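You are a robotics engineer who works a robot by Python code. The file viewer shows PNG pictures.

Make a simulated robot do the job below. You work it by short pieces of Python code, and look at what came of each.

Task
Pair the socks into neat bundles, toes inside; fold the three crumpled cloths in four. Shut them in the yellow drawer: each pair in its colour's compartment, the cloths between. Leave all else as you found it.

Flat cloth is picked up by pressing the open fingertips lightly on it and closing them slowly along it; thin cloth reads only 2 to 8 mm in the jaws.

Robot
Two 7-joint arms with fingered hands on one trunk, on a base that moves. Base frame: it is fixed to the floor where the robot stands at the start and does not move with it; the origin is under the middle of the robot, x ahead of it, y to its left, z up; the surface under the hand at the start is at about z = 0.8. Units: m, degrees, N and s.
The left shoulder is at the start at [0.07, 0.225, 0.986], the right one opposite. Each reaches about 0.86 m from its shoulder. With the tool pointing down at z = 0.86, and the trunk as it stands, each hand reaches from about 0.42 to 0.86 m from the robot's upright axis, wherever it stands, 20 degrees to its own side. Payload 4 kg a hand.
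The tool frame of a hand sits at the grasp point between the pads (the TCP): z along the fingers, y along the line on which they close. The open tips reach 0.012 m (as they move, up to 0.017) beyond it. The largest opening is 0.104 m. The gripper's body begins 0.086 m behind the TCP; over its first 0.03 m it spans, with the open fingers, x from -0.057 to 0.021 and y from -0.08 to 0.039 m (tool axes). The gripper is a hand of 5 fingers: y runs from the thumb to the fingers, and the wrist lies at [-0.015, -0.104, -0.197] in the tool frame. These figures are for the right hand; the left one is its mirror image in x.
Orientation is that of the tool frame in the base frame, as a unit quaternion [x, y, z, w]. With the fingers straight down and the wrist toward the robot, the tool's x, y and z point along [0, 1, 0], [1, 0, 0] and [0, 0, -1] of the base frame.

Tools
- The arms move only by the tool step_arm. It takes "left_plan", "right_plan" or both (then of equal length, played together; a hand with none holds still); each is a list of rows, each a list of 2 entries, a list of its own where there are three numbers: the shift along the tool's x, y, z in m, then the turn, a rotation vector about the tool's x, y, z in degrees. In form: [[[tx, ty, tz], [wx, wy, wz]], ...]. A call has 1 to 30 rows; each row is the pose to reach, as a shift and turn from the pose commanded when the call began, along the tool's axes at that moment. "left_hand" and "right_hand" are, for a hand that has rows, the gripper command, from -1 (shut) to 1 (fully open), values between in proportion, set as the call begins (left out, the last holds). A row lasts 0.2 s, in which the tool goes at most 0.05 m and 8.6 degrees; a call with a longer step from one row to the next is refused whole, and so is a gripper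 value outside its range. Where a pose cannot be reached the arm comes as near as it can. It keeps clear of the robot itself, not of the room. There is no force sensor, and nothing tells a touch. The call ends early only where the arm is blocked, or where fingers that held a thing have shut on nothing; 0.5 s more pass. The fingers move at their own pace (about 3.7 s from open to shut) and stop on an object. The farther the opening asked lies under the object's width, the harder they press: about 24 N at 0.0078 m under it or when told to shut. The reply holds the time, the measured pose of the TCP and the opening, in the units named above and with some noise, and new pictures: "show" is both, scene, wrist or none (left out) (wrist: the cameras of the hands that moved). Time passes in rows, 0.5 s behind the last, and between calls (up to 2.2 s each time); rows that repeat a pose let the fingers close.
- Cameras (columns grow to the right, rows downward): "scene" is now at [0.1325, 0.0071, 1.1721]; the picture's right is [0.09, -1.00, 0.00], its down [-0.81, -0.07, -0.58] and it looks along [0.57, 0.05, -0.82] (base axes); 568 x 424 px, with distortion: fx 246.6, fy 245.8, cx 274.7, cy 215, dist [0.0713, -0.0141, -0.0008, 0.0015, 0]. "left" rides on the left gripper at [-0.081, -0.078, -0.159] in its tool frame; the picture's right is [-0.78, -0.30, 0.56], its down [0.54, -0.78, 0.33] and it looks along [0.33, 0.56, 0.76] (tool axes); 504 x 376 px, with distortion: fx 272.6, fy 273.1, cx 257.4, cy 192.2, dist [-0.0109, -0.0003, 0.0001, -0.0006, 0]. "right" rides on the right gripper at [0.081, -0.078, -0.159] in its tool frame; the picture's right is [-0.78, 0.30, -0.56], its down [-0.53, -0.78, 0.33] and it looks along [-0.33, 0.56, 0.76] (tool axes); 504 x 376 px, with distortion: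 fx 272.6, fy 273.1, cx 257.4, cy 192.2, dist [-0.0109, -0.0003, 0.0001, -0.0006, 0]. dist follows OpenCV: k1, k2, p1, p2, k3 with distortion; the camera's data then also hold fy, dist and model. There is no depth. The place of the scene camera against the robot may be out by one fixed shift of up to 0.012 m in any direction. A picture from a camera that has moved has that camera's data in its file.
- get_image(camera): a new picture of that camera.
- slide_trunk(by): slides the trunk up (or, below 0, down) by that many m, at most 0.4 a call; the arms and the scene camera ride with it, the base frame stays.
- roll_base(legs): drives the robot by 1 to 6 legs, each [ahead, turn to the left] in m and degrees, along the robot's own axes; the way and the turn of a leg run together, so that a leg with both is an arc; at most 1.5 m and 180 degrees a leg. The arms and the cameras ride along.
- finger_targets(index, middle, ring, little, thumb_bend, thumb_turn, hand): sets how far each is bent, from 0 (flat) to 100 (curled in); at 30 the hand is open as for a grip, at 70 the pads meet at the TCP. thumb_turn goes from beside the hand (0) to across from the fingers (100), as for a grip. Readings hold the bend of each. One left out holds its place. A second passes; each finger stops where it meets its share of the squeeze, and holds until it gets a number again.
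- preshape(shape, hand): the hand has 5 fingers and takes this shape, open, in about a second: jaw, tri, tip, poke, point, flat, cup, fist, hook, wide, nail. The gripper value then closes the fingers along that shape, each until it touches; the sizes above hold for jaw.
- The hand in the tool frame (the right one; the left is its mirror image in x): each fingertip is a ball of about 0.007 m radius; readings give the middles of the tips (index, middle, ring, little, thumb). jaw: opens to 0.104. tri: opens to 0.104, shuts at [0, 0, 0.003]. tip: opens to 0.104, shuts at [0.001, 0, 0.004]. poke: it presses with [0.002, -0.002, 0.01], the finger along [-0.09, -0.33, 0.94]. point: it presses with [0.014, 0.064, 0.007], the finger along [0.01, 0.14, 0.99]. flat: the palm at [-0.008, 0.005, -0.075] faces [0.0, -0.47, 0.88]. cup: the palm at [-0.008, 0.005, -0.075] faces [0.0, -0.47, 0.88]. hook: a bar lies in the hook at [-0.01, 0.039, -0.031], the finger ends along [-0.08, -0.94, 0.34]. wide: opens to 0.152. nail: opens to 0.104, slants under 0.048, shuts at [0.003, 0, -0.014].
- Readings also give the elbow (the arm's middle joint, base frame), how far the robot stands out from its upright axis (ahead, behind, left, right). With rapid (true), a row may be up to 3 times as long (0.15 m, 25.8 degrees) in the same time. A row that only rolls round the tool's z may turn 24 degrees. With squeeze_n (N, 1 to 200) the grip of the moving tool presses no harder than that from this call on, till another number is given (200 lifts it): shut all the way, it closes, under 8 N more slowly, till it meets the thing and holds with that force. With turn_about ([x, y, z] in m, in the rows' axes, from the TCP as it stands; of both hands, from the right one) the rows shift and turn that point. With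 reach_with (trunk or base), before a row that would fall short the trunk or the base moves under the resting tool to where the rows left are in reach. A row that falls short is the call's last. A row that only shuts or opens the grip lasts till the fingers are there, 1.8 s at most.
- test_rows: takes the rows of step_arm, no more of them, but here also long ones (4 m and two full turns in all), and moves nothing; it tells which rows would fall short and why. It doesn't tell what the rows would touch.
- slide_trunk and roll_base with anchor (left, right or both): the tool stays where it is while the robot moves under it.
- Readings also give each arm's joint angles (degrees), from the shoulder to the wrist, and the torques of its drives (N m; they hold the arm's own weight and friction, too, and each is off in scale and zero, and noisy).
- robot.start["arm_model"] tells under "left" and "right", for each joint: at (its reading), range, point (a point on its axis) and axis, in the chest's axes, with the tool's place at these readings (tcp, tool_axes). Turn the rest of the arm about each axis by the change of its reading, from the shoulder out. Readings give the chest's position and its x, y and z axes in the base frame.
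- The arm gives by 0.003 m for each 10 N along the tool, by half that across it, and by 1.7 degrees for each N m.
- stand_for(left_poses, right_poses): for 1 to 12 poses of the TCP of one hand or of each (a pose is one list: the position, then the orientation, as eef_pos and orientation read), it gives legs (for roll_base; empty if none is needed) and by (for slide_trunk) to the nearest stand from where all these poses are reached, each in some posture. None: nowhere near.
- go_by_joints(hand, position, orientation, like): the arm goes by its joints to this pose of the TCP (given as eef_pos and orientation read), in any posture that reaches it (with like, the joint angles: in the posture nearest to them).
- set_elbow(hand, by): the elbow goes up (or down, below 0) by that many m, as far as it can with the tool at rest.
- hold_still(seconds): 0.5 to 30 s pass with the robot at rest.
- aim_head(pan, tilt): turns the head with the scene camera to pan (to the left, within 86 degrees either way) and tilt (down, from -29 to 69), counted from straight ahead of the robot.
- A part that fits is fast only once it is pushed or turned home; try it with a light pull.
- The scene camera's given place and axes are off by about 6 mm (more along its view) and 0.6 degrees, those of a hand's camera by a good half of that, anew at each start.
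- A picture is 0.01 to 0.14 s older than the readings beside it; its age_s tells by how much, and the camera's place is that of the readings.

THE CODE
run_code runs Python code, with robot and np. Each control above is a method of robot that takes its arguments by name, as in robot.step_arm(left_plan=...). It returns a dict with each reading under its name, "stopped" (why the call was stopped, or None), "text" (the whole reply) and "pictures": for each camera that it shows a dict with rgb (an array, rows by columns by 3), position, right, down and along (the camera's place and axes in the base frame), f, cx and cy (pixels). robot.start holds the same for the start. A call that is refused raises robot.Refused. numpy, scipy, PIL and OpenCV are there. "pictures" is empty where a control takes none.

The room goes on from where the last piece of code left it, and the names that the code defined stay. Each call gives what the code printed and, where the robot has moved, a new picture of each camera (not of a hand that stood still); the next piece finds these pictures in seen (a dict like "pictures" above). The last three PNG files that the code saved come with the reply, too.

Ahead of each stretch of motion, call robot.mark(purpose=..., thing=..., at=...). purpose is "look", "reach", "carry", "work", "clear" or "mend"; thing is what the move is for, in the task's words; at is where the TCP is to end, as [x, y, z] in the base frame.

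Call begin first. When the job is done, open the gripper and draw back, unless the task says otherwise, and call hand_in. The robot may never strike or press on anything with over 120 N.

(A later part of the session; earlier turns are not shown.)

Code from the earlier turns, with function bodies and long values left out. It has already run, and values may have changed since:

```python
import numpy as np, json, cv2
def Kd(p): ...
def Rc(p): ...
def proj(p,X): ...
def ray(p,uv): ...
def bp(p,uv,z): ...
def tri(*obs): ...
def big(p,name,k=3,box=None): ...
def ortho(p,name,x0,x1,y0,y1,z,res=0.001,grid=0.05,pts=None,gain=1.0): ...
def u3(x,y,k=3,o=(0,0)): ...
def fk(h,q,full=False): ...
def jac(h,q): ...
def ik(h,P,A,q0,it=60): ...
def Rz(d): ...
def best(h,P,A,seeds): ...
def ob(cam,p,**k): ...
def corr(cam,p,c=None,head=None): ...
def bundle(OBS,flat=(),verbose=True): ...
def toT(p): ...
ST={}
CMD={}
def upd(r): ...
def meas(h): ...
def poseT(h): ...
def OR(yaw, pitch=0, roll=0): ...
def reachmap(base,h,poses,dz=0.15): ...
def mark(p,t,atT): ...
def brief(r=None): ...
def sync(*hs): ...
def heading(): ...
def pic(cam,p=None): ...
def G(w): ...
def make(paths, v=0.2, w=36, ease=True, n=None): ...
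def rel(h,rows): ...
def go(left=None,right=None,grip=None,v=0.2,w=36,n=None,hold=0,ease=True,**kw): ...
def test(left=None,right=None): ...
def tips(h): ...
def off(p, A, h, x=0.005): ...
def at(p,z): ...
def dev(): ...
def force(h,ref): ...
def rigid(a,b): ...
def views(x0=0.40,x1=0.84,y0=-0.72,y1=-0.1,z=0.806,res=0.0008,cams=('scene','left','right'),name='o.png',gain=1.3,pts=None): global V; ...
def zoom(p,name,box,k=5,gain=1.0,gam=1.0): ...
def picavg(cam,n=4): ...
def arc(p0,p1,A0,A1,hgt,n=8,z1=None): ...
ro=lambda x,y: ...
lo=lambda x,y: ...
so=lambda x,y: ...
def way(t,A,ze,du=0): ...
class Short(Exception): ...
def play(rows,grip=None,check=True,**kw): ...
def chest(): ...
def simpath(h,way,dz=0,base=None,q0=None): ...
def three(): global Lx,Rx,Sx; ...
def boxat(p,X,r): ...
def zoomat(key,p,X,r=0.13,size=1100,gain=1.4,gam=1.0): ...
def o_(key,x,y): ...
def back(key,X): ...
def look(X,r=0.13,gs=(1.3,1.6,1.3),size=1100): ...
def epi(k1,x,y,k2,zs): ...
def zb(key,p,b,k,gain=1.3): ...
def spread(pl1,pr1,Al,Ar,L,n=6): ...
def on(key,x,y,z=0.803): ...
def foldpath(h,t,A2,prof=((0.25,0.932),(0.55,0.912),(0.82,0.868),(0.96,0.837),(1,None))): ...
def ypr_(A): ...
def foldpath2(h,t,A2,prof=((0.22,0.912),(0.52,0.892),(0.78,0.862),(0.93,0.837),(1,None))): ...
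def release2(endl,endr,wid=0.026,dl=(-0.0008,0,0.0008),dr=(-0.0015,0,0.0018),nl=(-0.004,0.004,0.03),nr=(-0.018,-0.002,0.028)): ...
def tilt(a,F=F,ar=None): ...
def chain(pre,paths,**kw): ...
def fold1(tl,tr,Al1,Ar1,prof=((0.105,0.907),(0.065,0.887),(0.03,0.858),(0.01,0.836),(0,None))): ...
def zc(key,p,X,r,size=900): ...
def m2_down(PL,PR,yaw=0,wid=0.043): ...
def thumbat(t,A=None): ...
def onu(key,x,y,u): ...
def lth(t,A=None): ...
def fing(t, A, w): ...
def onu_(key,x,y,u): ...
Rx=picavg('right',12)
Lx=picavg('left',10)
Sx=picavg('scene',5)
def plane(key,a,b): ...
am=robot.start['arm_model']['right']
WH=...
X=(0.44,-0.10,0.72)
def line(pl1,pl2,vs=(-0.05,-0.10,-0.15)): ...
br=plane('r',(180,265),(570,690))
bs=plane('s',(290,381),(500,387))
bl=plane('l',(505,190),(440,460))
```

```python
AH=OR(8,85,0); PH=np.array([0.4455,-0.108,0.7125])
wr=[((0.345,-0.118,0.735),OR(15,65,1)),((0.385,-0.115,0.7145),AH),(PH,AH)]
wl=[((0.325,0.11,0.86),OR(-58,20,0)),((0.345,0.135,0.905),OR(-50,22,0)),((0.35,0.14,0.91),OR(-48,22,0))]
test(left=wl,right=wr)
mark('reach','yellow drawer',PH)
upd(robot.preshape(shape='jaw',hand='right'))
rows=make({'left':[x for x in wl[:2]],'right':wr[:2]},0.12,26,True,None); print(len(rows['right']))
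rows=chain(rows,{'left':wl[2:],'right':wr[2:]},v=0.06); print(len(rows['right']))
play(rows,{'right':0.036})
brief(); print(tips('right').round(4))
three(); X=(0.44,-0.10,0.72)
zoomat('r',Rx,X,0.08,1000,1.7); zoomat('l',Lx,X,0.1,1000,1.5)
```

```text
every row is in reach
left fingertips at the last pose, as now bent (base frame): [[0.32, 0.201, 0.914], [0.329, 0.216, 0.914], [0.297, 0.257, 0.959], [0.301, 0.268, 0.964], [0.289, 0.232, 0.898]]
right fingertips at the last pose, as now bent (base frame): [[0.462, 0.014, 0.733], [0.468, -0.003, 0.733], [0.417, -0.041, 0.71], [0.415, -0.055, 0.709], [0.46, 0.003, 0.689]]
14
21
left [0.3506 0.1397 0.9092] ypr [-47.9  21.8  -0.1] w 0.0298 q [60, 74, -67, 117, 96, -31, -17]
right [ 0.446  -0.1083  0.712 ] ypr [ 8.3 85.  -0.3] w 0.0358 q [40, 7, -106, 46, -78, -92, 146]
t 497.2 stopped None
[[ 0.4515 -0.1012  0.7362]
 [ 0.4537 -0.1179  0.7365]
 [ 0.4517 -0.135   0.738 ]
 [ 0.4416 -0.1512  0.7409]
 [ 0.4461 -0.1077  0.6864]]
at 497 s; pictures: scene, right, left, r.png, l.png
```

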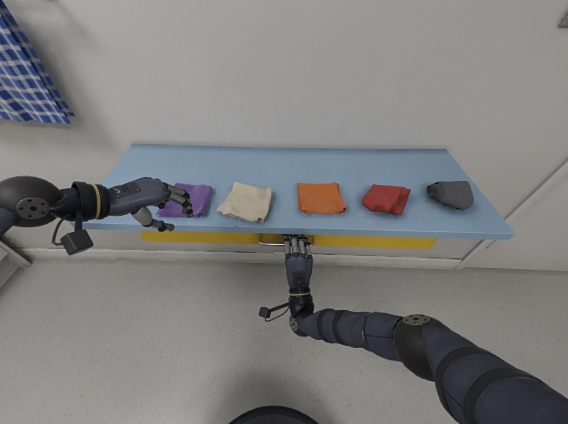

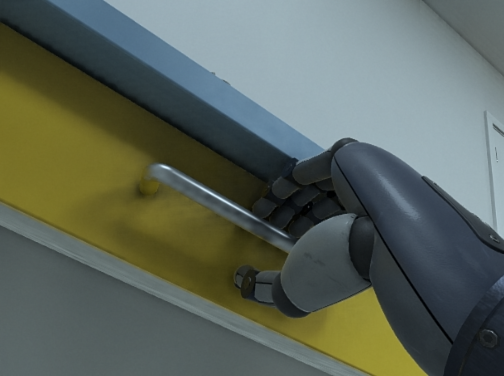

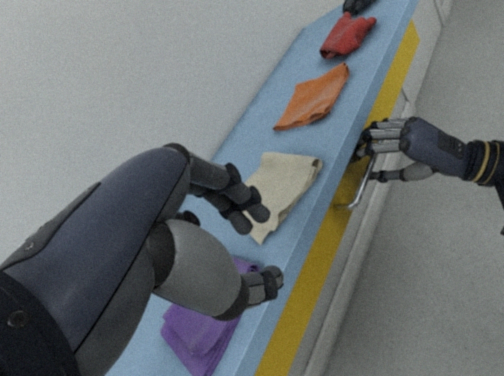

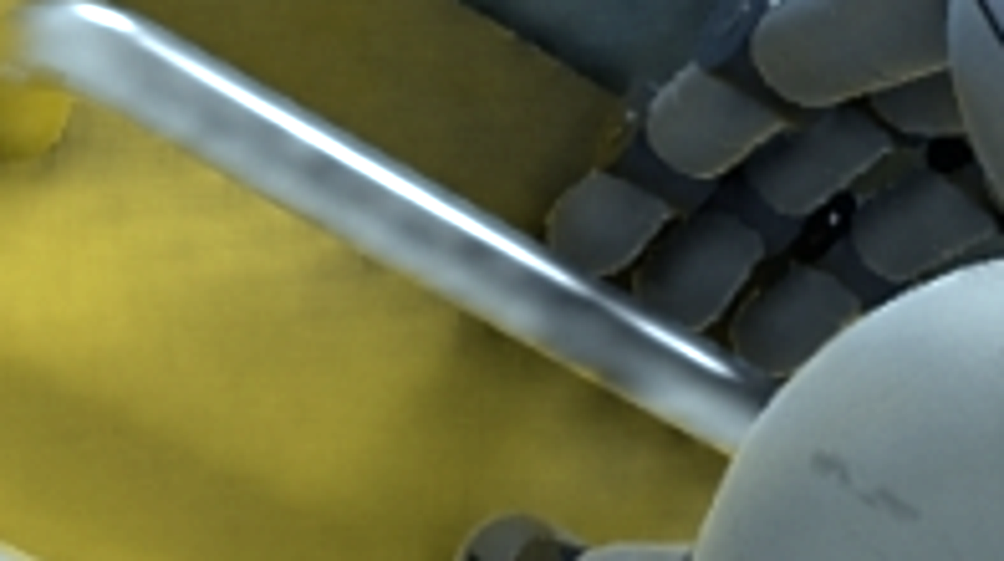

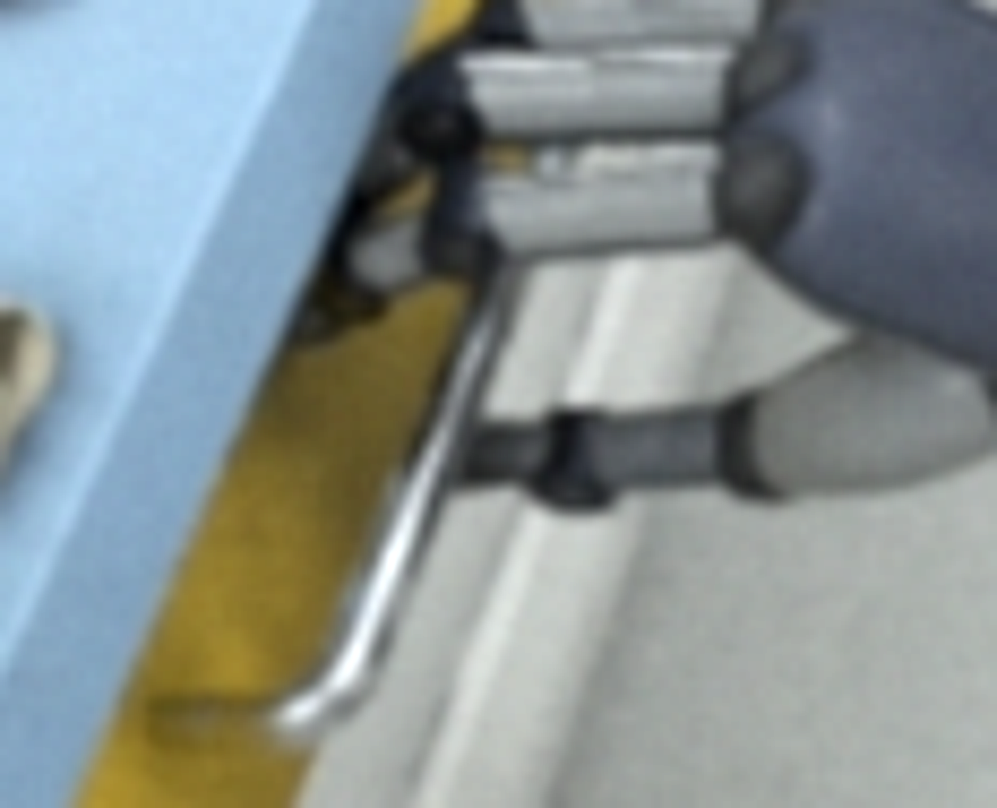

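```python
test(right=[(PH+[-d,0,0],AH) for d in (0.05,0.1,0.15,0.2,0.24,0.27,0.30)])
mark('work','yellow drawer',PH+[-0.18,0,0])
play({'right':[CMD['right']]*6},{'right':0.0},squeeze_n=24)
brief(); print(tips('right').round(4)); tq0=np.array(ST['right_joint torques']); print(tq0)
go(right=[(PH+[-0.18,0,0],AH)],v=0.08)
brief(); print(tips('right').round(4)); print(ST['right_joint torques']); print(poseT('right')[0]-CMD['right'][0])
Sx=picavg('scene',3); zoomat('s',Sx,(0.36,-0.10,0.72),0.5,1400,1.4)
```

```text
every row is in reach
right fingertips at the last pose, as now bent (base frame): [[0.172, -0.061, 0.736], [0.178, -0.077, 0.736], [0.18, -0.093, 0.737], [0.175, -0.112, 0.74], [0.169, -0.069, 0.685]]
left [0.3507 0.1399 0.9091] ypr [-47.9  21.8  -0.1] w 0.0298 q [60, 74, -67, 117, 96, -31, -17]
right [ 0.4482 -0.1076  0.7123] ypr [ 9.3 84.9 -1.3] w 0.0 q [40, 7, -106, 46, -78, -92, 146]
t 499.8 stopped None
[[ 0.4532 -0.1013  0.7166]
 [ 0.4523 -0.1186  0.7135]
 [ 0.4528 -0.1344  0.7126]
 [ 0.443  -0.1516  0.7204]
 [ 0.4486 -0.1083  0.7101]]
[ 1.073e+01 -1.140e+00  1.360e+00  1.460e+00 -5.600e-01 -9.400e-01
 -1.000e-02]
left [0.3512 0.1401 0.909 ] ypr [-47.9  21.8  -0.1] w 0.0298 q [60, 74, -67, 117, 96, -31, -18]
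right [ 0.2717 -0.1077  0.7123] ypr [10.9 85.  -2.9] w 0.0 q [24, 19, -101, 76, -97, -100, 125]
t 502.8 stopped None
[[ 0.2767 -0.1014  0.7166]
 [ 0.2749 -0.118   0.7138]
 [ 0.2763 -0.1345  0.7126]
 [ 0.2665 -0.1527  0.7203]
 [ 0.2742 -0.1073  0.709 ]]
[2.0, -0.79, -1.28, 3.6, -1.34, -0.74, 0.13]
[ 0.00621354  0.00028146 -0.0002    ]
at 503 s; pictures: scene, right, s.png
```

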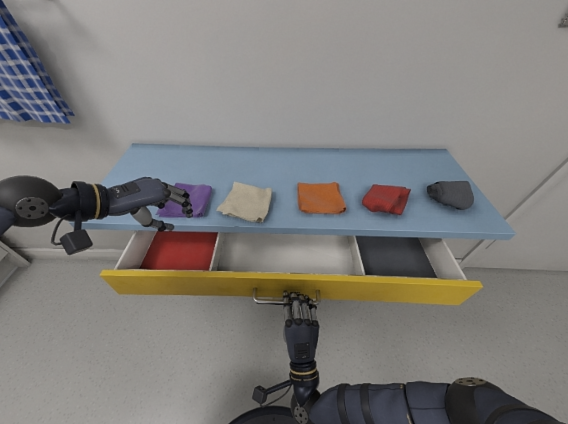

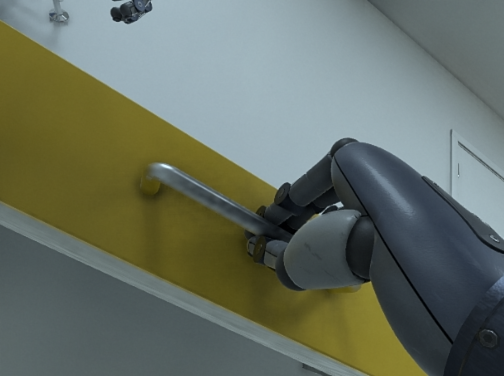

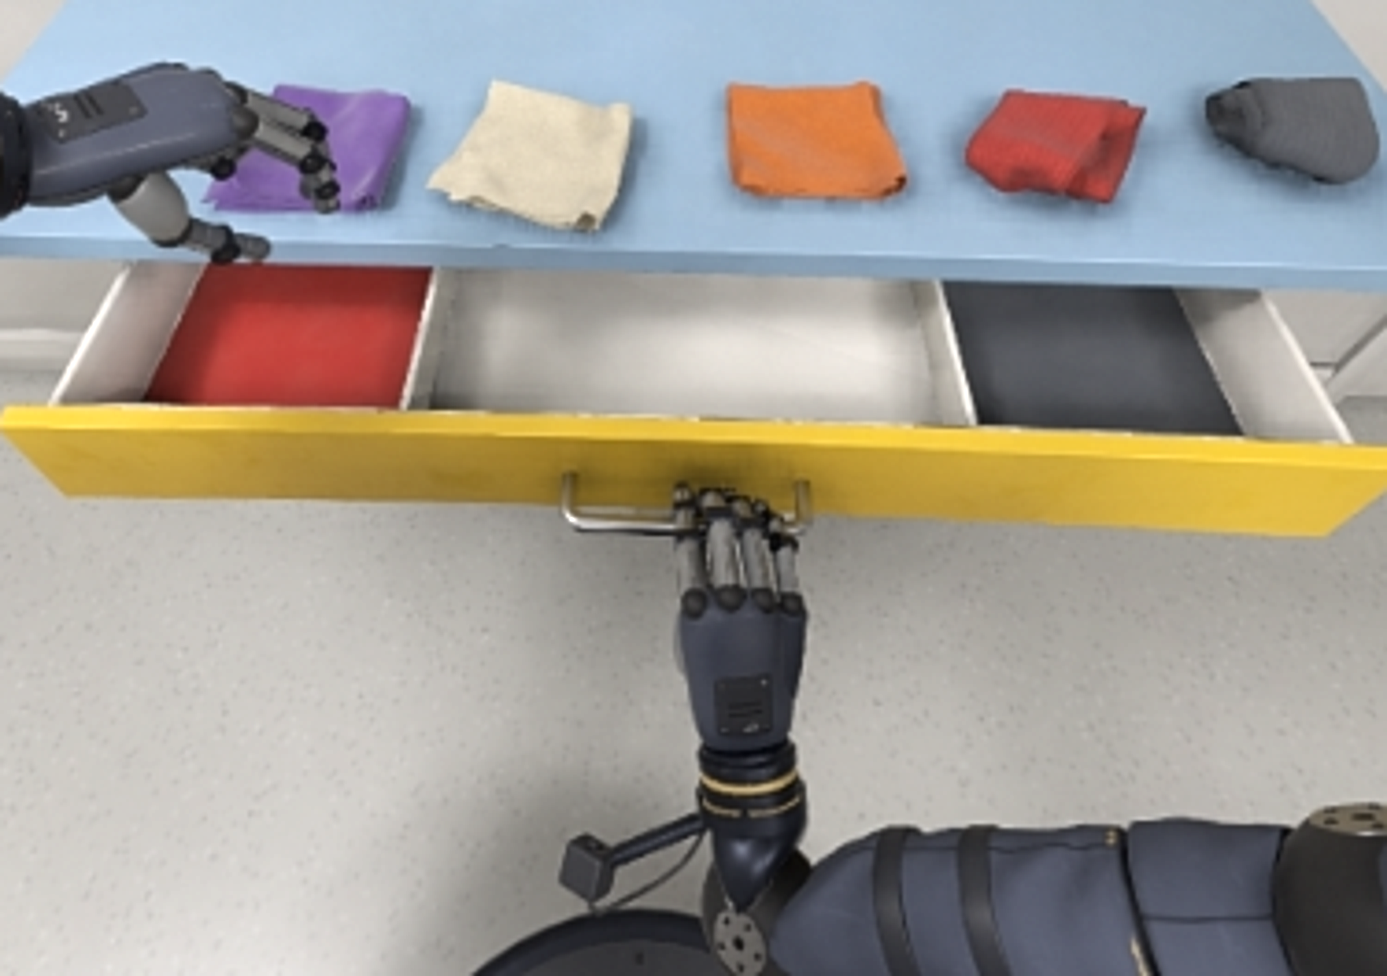

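```python
mark('work','yellow drawer',PH+[-0.28,0,0])
for d in (0.208,0.234,0.258,0.28):
    go(right=[(PH+[-d,0,0],AH)],v=0.07)
    e=(poseT('right')[0]-CMD['right'][0]); print(d,e.round(4),ST['right_joint torques'],ST['right_gripper_width'])
    if e[0]>0.0095: break
brief()
Sx=picavg('scene',3); zoomat('s',Sx,(0.33,-0.10,0.72),0.5,1400,1.4)
```

```text
0.208 [ 0.007  -0.0004  0.0001] [0.1, -0.57, -2.05, 4.07, -1.15, -0.32, 0.09] 0.0
0.234 [ 0.0064 -0.      0.0001] [-0.48, -0.4, -1.96, 3.88, -1.19, -0.5, 0.14] 0.0
0.258 [0.0067 0.     0.0004] [-1.2, 0.3, -2.93, 3.97, -1.14, -0.35, 0.23] 0.0
0.28 [ 0.0075 -0.0001  0.0005] [-2.51, 0.12, -3.57, 4.15, -1.31, -0.26, 0.3] 0.0
left [0.3514 0.1399 0.9091] ypr [-47.9  21.8  -0.1] w 0.0298 q [60, 74, -66, 117, 96, -31, -18]
right [ 0.173  -0.1081  0.713 ] ypr [14.2 85.  -6.2] w 0.0 q [9, 22, -94, 82, -112, -100, 119]
t 506.8 stopped None
at 507 s; pictures: scene, right, s.png
```

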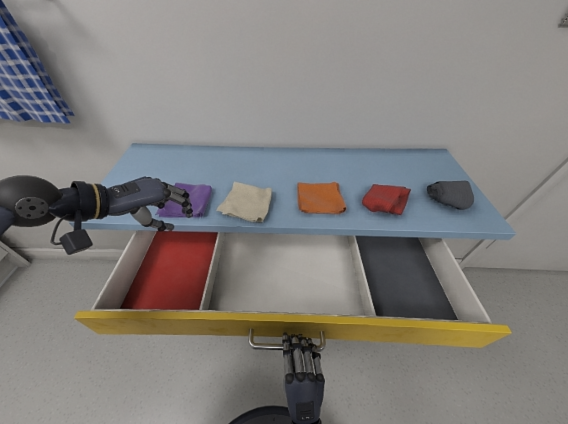

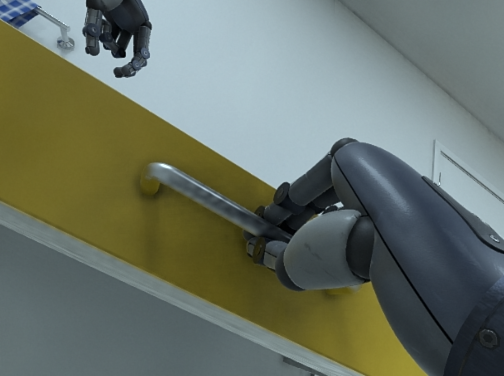

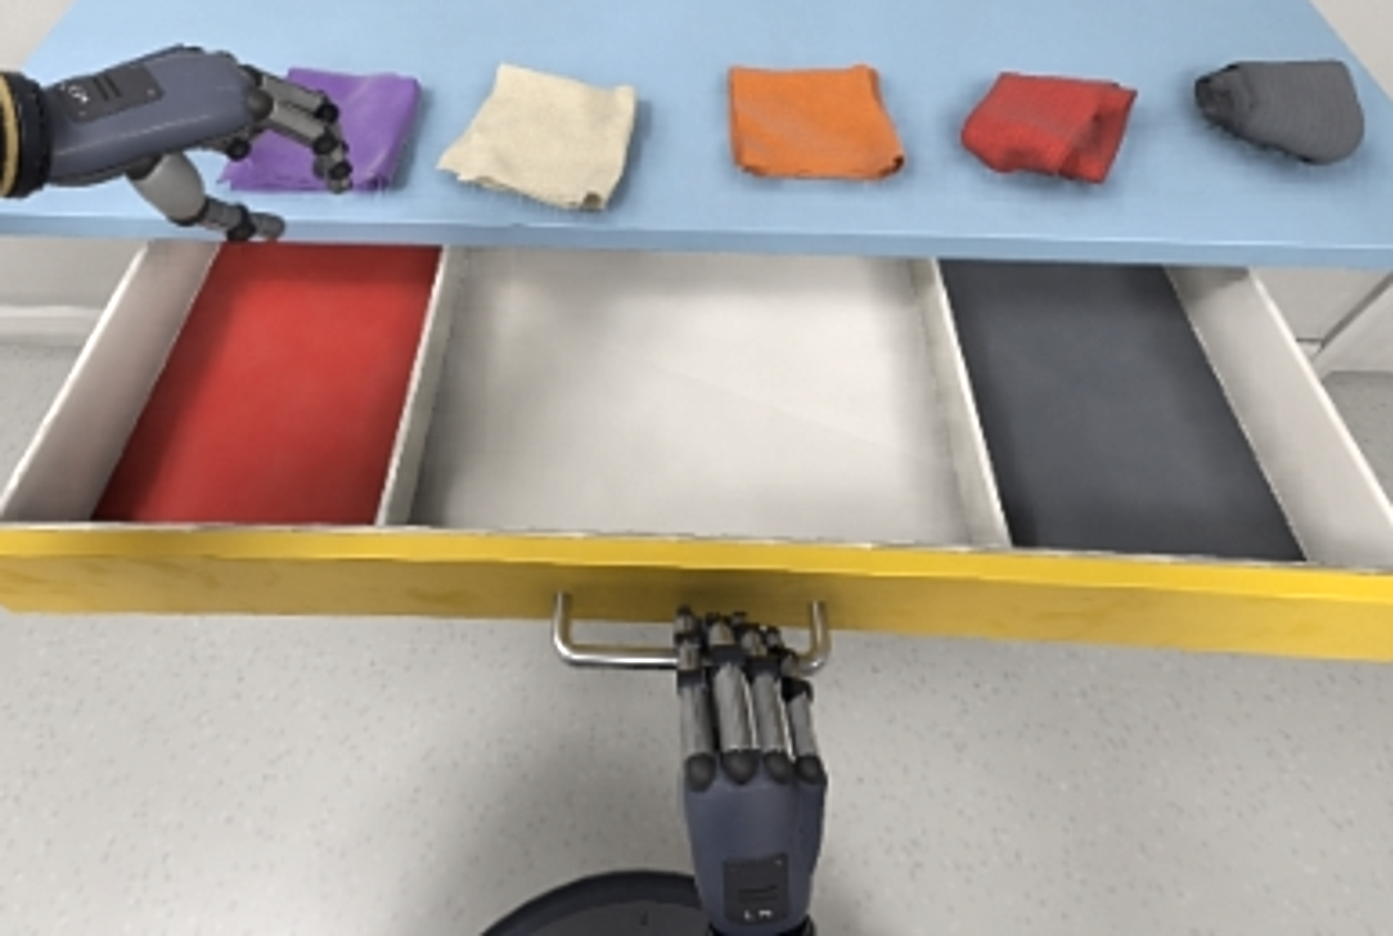

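```python
Lx=picavg('left',8); Sx=picavg('scene',5)
zb('l',Lx,(200,0,504,376),3.4,1.5); zb('s',Sx,(60,215,525,350),3.4,1.3)
```

```text
at 507 s; pictures: l.png, s.png
```

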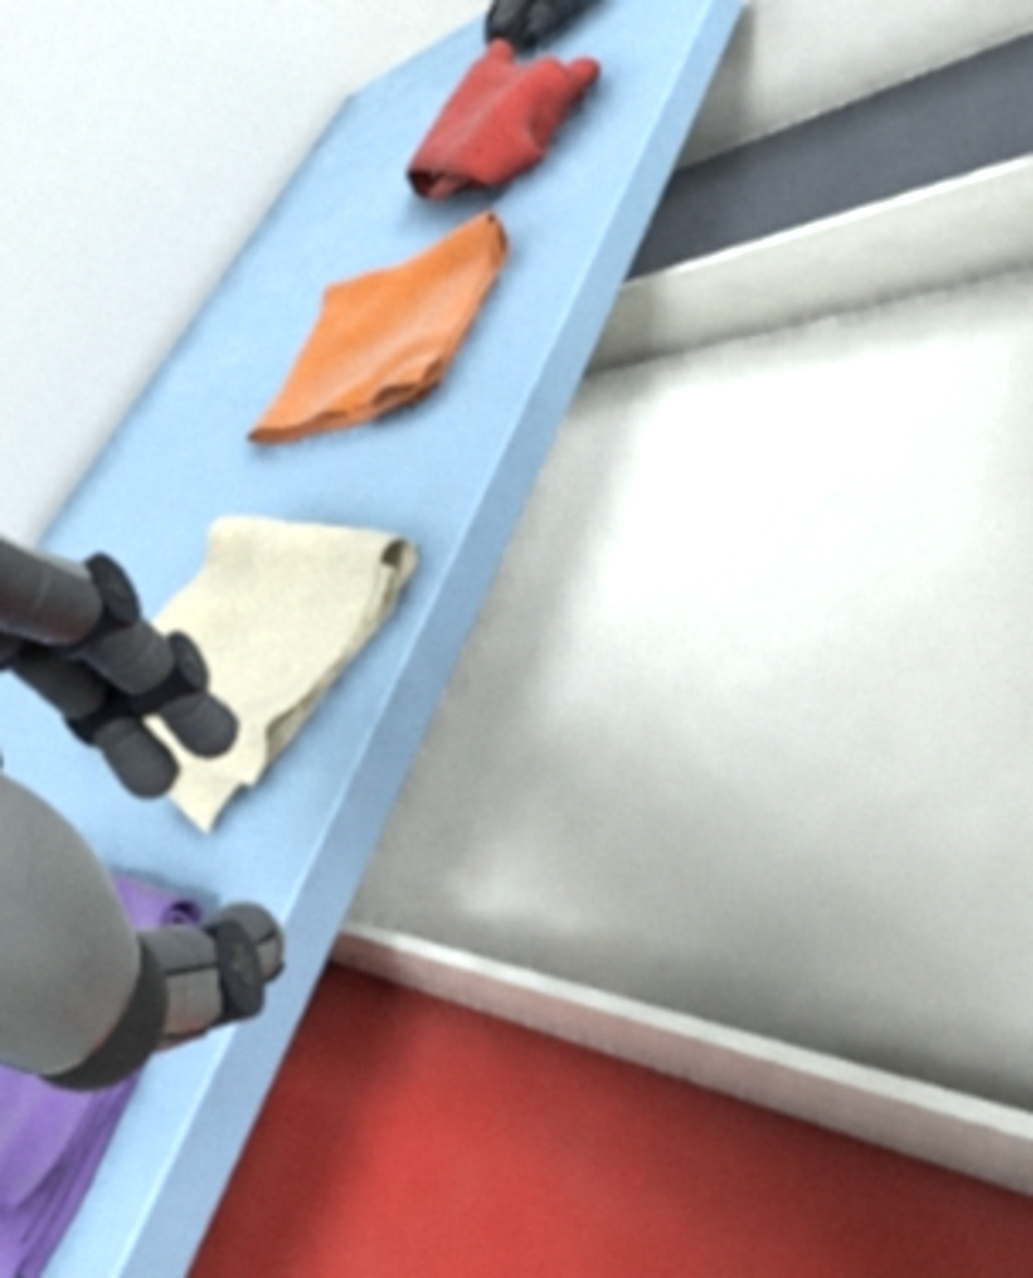

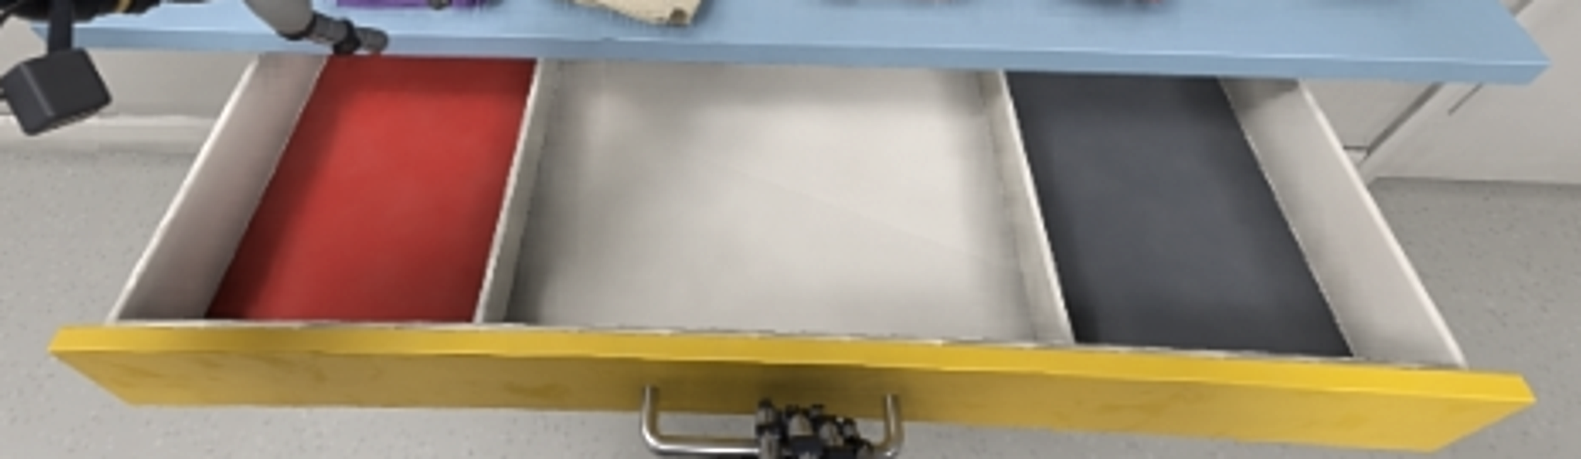

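```python
def lineu(pl1,pl2,us=(0.33,0.38,0.43)):
    return [np.linalg.solve(np.array([pl1[0],pl2[0],[1,0,0]]),[pl1[1],pl2[1],u_]).round(4).tolist() for u_ in us]
print('L divider top',lineu(plane('l',(360,931),(1020,1114)),plane('s',(539,62),(481,320))))
print('R divider top',lineu(plane('l',(660,273),(1020,160)),plane('s',(1001,72),(1073,340))))
print('R divider foot',lineu(plane('l',(590,375),(1020,272)),plane('s',(978,72),(1036,338))))
print('R wall foot',lineu(plane('l',(680,170),(1020,36)),plane('s',(1218,78),(1352,355))))
for z in (0.675,0.68):
    print(z,'L wall foot',on('s',326,57,z).round(3),on('s',207,316,z).round(3),'L div foot',on('l',330,962,z).round(3),on('l',1020,1192,z).round(3))
for z in (0.755,0.765):
    print(z,'L wall top',on('s',257,56,z).round(3),on('s',114,318,z).round(3),'R wall top',on('s',1300,82,z).round(3),on('s',1463,366,z).round(3),'inner front',on('s',780,332,z).round(3))
print('panel top front',[onu('s',x,y,0.196).round(3) for x,y in[(52,349),(780,362),(1533,402)]],'bottom',onu('s',780,417,0.196).round(3))
```

```text
L divider top [[0.33, 0.0993, 0.7309], [0.38, 0.1002, 0.7306], [0.43, 0.1011, 0.7303]]
R divider top [[0.33, -0.3052, 0.7331], [0.38, -0.3045, 0.7334], [0.43, -0.3038, 0.7336]]
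R divider foot [[0.33, -0.3019, 0.6784], [0.38, -0.3023, 0.6781], [0.43, -0.3028, 0.6779]]
R wall foot [[0.33, -0.5216, 0.6801], [0.38, -0.522, 0.6796], [0.43, -0.5225, 0.6791]]
0.675 L wall foot [0.502 0.323 0.675] [0.251 0.319 0.675] L div foot [0.51  0.105 0.675] [0.256 0.102 0.675]
0.68 L wall foot [0.498 0.32  0.68 ] [0.249 0.316 0.68 ] L div foot [0.506 0.106 0.68 ] [0.255 0.103 0.68 ]
0.755 L wall top [0.437 0.329 0.755] [0.217 0.327 0.755] R wall top [ 0.439 -0.532  0.755] [ 0.216 -0.533  0.755] inner front [ 0.216 -0.108  0.755]
0.765 L wall top [0.429 0.322 0.765] [0.213 0.32  0.765] R wall top [ 0.431 -0.524  0.765] [ 0.212 -0.525  0.765] inner front [ 0.212 -0.107  0.765]
panel top front [array([0.196, 0.351, 0.759]), array([ 0.196, -0.107,  0.758]), array([ 0.196, -0.559,  0.758])] bottom [ 0.196 -0.112  0.652]
at 507 s; pictures: none, as the robot has not moved
```

```python
p0=np.array([0.170,-0.108,0.7125])
pre={'right':[(p0,AH),(p0,AH),(p0+[-0.002,0,0],AH),(p0+[-0.008,0,0],AH),(p0+[-0.018,0,0],AH),(p0+[-0.028,-0.001,0],AH),(p0+[-0.037,-0.002,0.003],AH)]}
wr=[((0.130,-0.112,0.76),OR(8,82,0)),((0.165,-0.115,0.818),OR(6,72,0)),((0.29,-0.14,0.835),OR(0,56,0)),((0.42,-0.27,0.89),OR(-12,34,0)),((0.47,-0.47,0.92),OR(-22,18,0))]
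rows=chain(pre,{'right':wr}); print(len(rows['right']))
mark('clear','yellow drawer',wr[-1][0])
play(rows,{'right':0.055})
brief()
three(); X=(0.55,-0.56,0.82)
zoomat('r',Rx,X,0.09,1000,2.0); zoomat('s',Sx,X,0.1,900,1.8); zoomat('l',Lx,(0.54,-0.45,0.82),0.18,900,1.8)
```

```text
25
left [0.3505 0.14   0.9095] ypr [-47.9  21.8  -0.1] w 0.0298 q [60, 74, -67, 117, 96, -31, -18]
right [ 0.4699 -0.4703  0.9188] ypr [-22.2  18.1   0.1] w 0.055 q [36, 53, -25, 107, 22, -78, 50]
t 512.2 stopped None
at 512 s; pictures: scene, right, r.png, s.png, l.png
```

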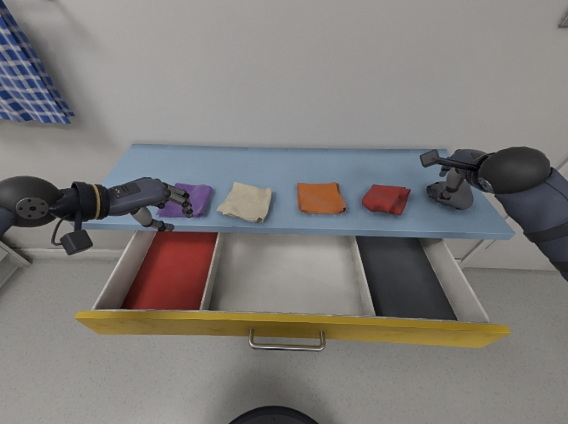

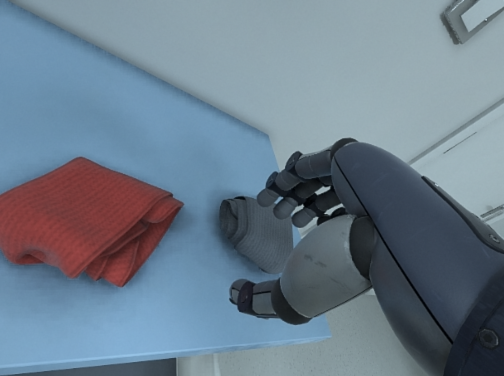

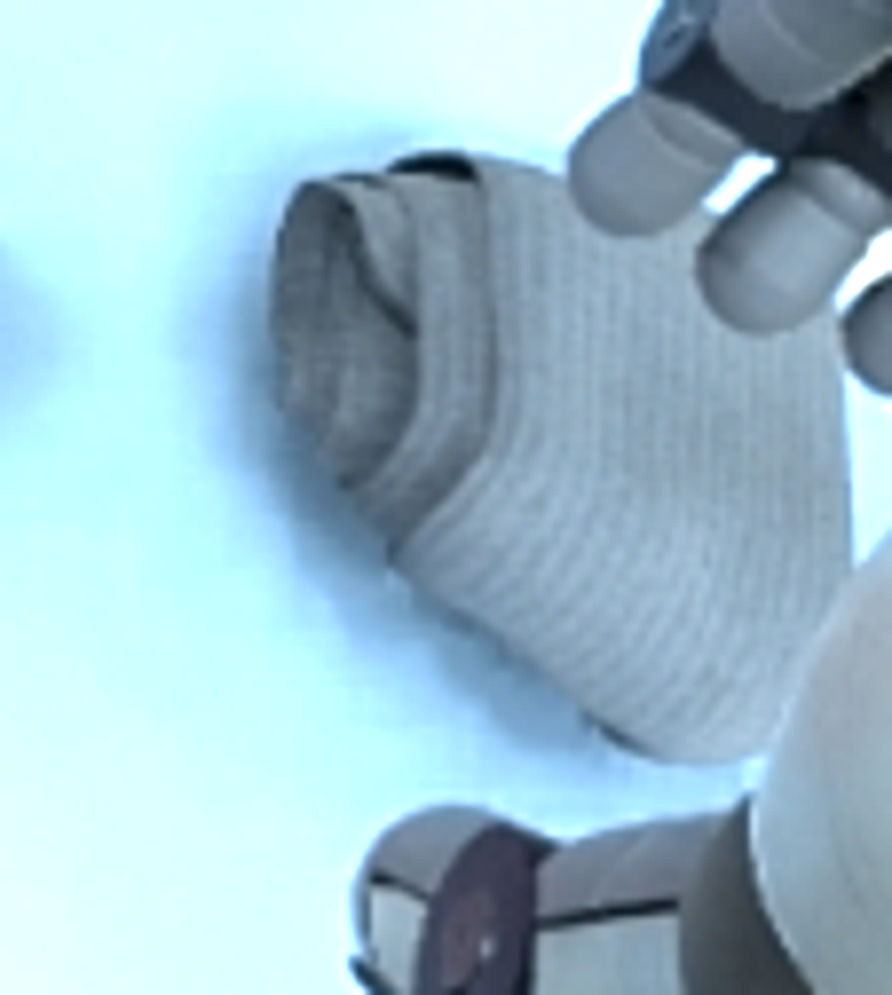

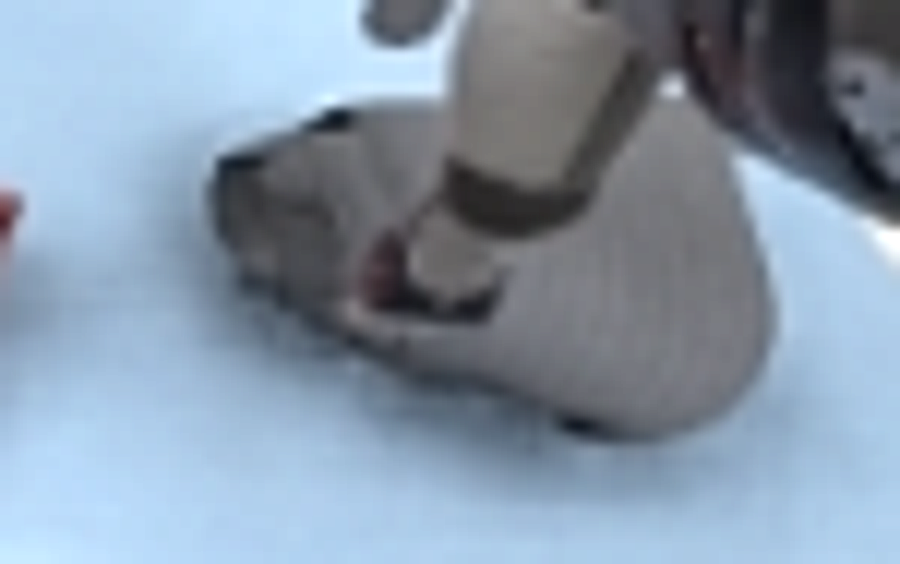

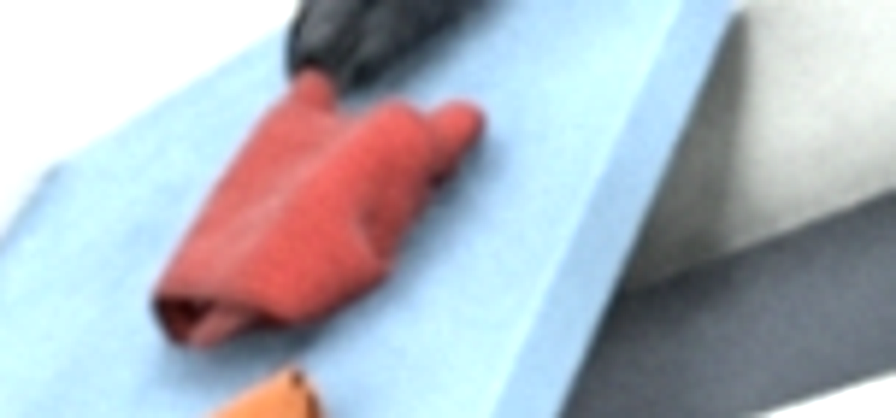

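```python
Rx=picavg('right',5); R1=Rx
zb('q',Rx,(0,140,200,305),6,1.7)
views(0.44,0.66,-0.66,-0.29,0.82,0.0005,cams=('scene','right'),gain=1.6)
zb('k',Sx,(352,165,490,225),11,1.7)
```

```text
at 512 s; pictures: q.png, o.png, k.png
```

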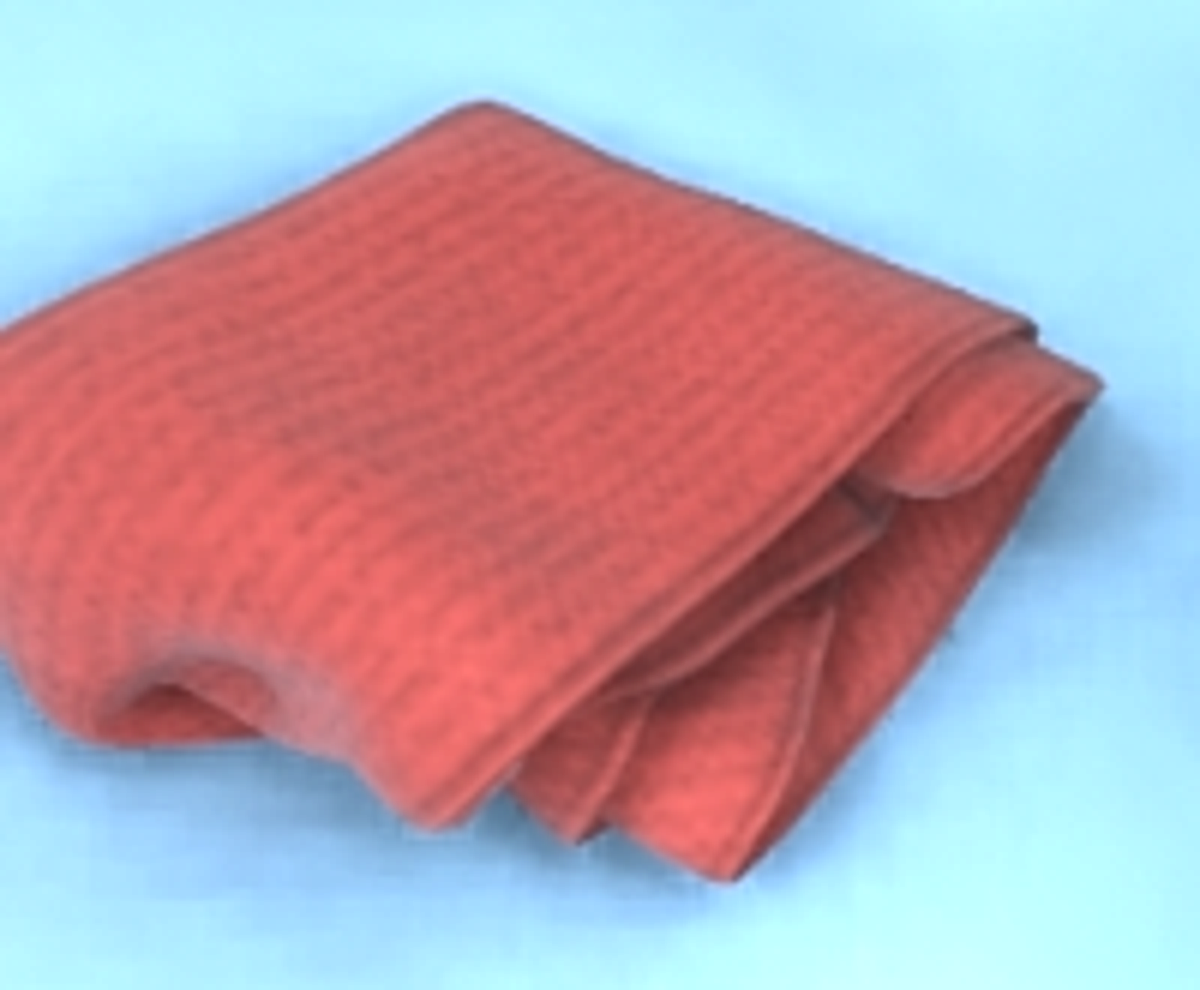

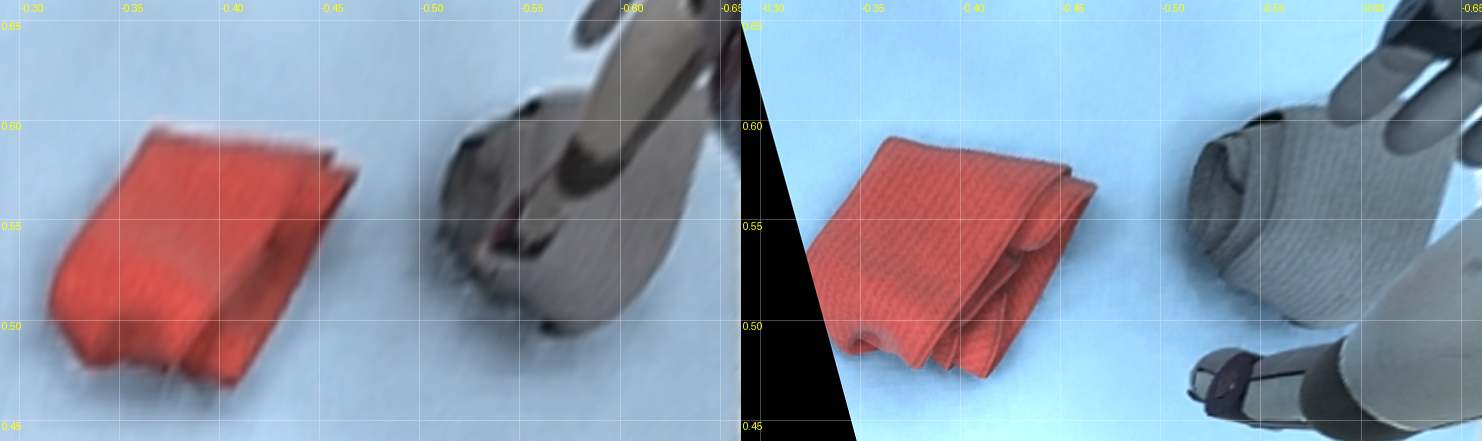

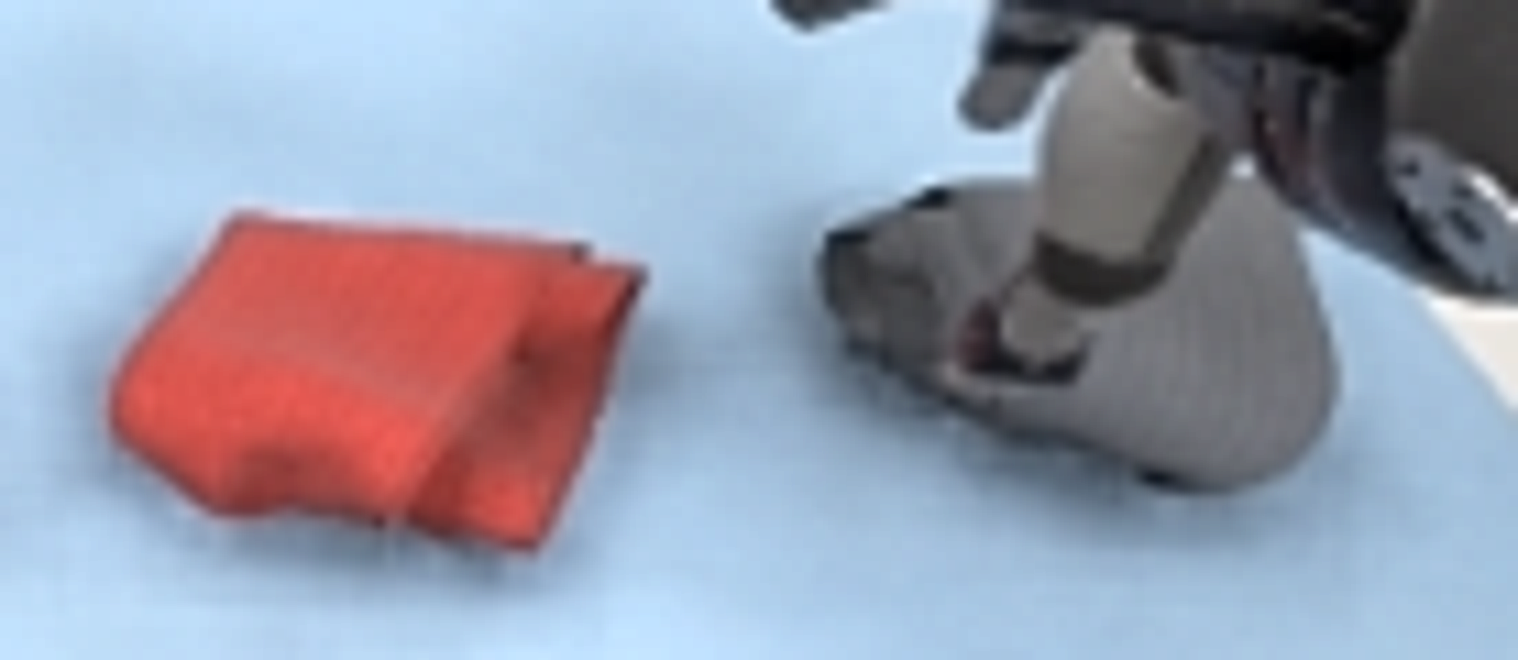

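```python
print(tri(o_('r',390,555),o_('s',385,345)), tri(o_('r',600,728),o_('s',570,425)), tri(o_('r',440,160),o_('s',335,118)))
AB=OR(-23,9,0); thb=np.array([0.499,-0.553,0.8108]); PB=thb+AB@np.array([0,0.035,-0.003]); print(PB)
wr=[(at(PB,0.875)+[-0.012,0.008,0],OR(-23,11,0)),(at(PB,0.85)+[-0.002,0.001,0],AB)]
mark('reach','grey socks',PB)
go(right=wr,v=0.14)
brief(); print(tips('right').round(4))
three(); X=(0.53,-0.565,0.82)
zoomat('r',Rx,X,0.08,1000,2.0); zoomat('s',Sx,X,0.09,900,1.8)
```

```text
(array([ 0.5252, -0.5335,  0.8171]), [0.0017, 0.0017]) (array([ 0.5025, -0.5678,  0.8149]), [0.0004, 0.0004]) (array([ 0.5884, -0.5407,  0.8345]), [0.0006, 0.0006])
[ 0.53038902 -0.56632385  0.81923827]
left [0.3505 0.1401 0.9095] ypr [-47.9  21.8  -0.1] w 0.0298 q [60, 74, -67, 117, 96, -31, -18]
right [ 0.5288 -0.5654  0.8486] ypr [-23.   9.  -0.] w 0.055 q [44, 49, -27, 75, 32, -64, 33]
t 513.9 stopped None
[[ 0.5638 -0.5739  0.85  ]
 [ 0.5561 -0.5894  0.8505]
 [ 0.55   -0.6048  0.8544]
 [ 0.5441 -0.6179  0.8662]
 [ 0.4971 -0.5524  0.84  ]]
at 514 s; pictures: scene, right, r.png, s.png
```

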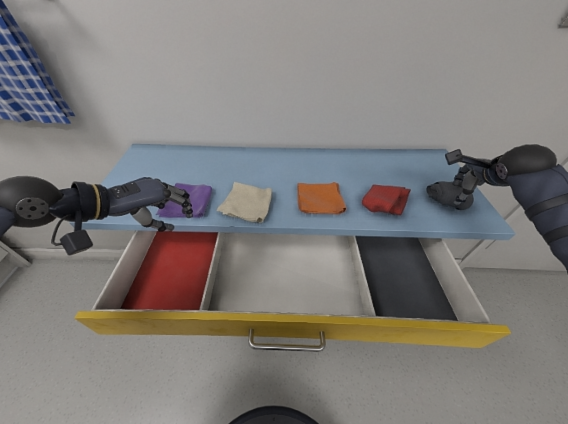

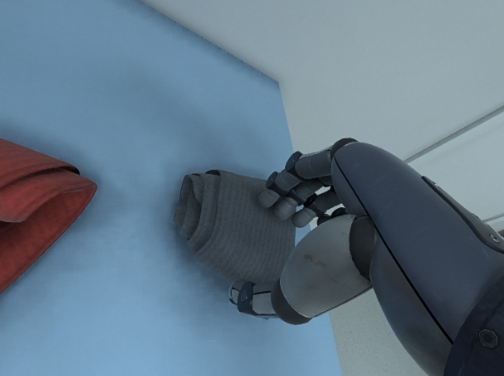

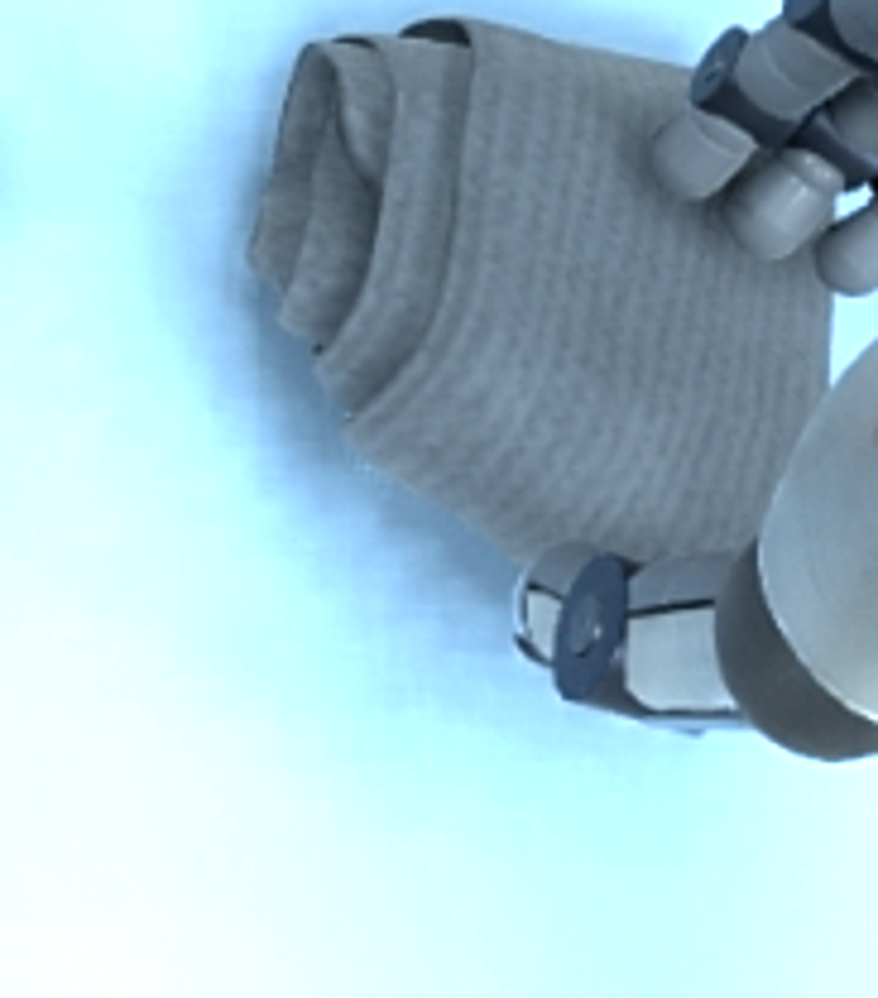

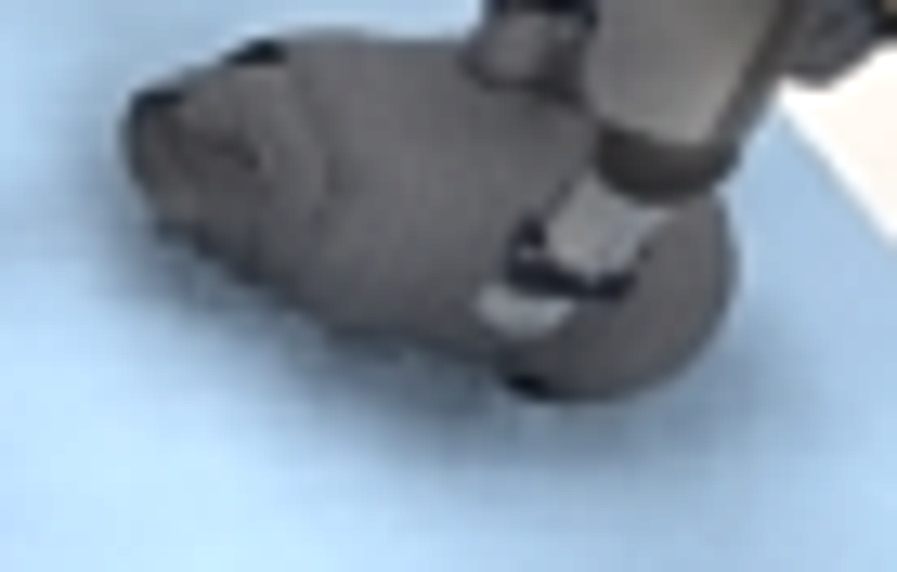

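```python
PB=PB+[-0.002,0.001,0]
mark('carry','grey socks',at(PB,0.895))
pre={'right':[(at(PB,z),AB) for z in (0.84,0.829,0.8215,0.8195)]}
play(pre)
play({'right':[CMD['right']]*9},{'right':0.0},squeeze_n=10)
brief()
go(right=[(at(PB,0.86)+[-0.002,0.001,0],OR(-23,11,0)),(at(PB,0.90)+[-0.015,0.012,0],OR(-22,14,0))],v=0.09)
brief()
three(); X=(0.52,-0.555,0.87)
zoomat('r',Rx,X,0.09,1000,2.0); zoomat('s',Sx,X,0.1,900,1.8); zoomat('l',Lx,X,0.12,900,2.0)
```

```text
left [0.3498 0.1406 0.9098] ypr [-48.   21.9  -0. ] w 0.0298 q [60, 74, -67, 117, 96, -31, -18]
right [ 0.5299 -0.5648  0.8252] ypr [-23.    9.8   0.1] w 0.0138 q [42, 48, -27, 74, 30, -60, 34]
t 519.4 stopped None
left [0.3504 0.1399 0.9094] ypr [-47.9  21.8  -0.1] w 0.0298 q [60, 74, -67, 117, 96, -31, -18]
right [ 0.5137 -0.5533  0.899 ] ypr [-22.2  14.1   0.1] w 0.0128 q [42, 54, -25, 86, 31, -67, 37]
t 521.3 stopped None
l not in view
at 522 s; pictures: scene, right, r.png, s.png
```

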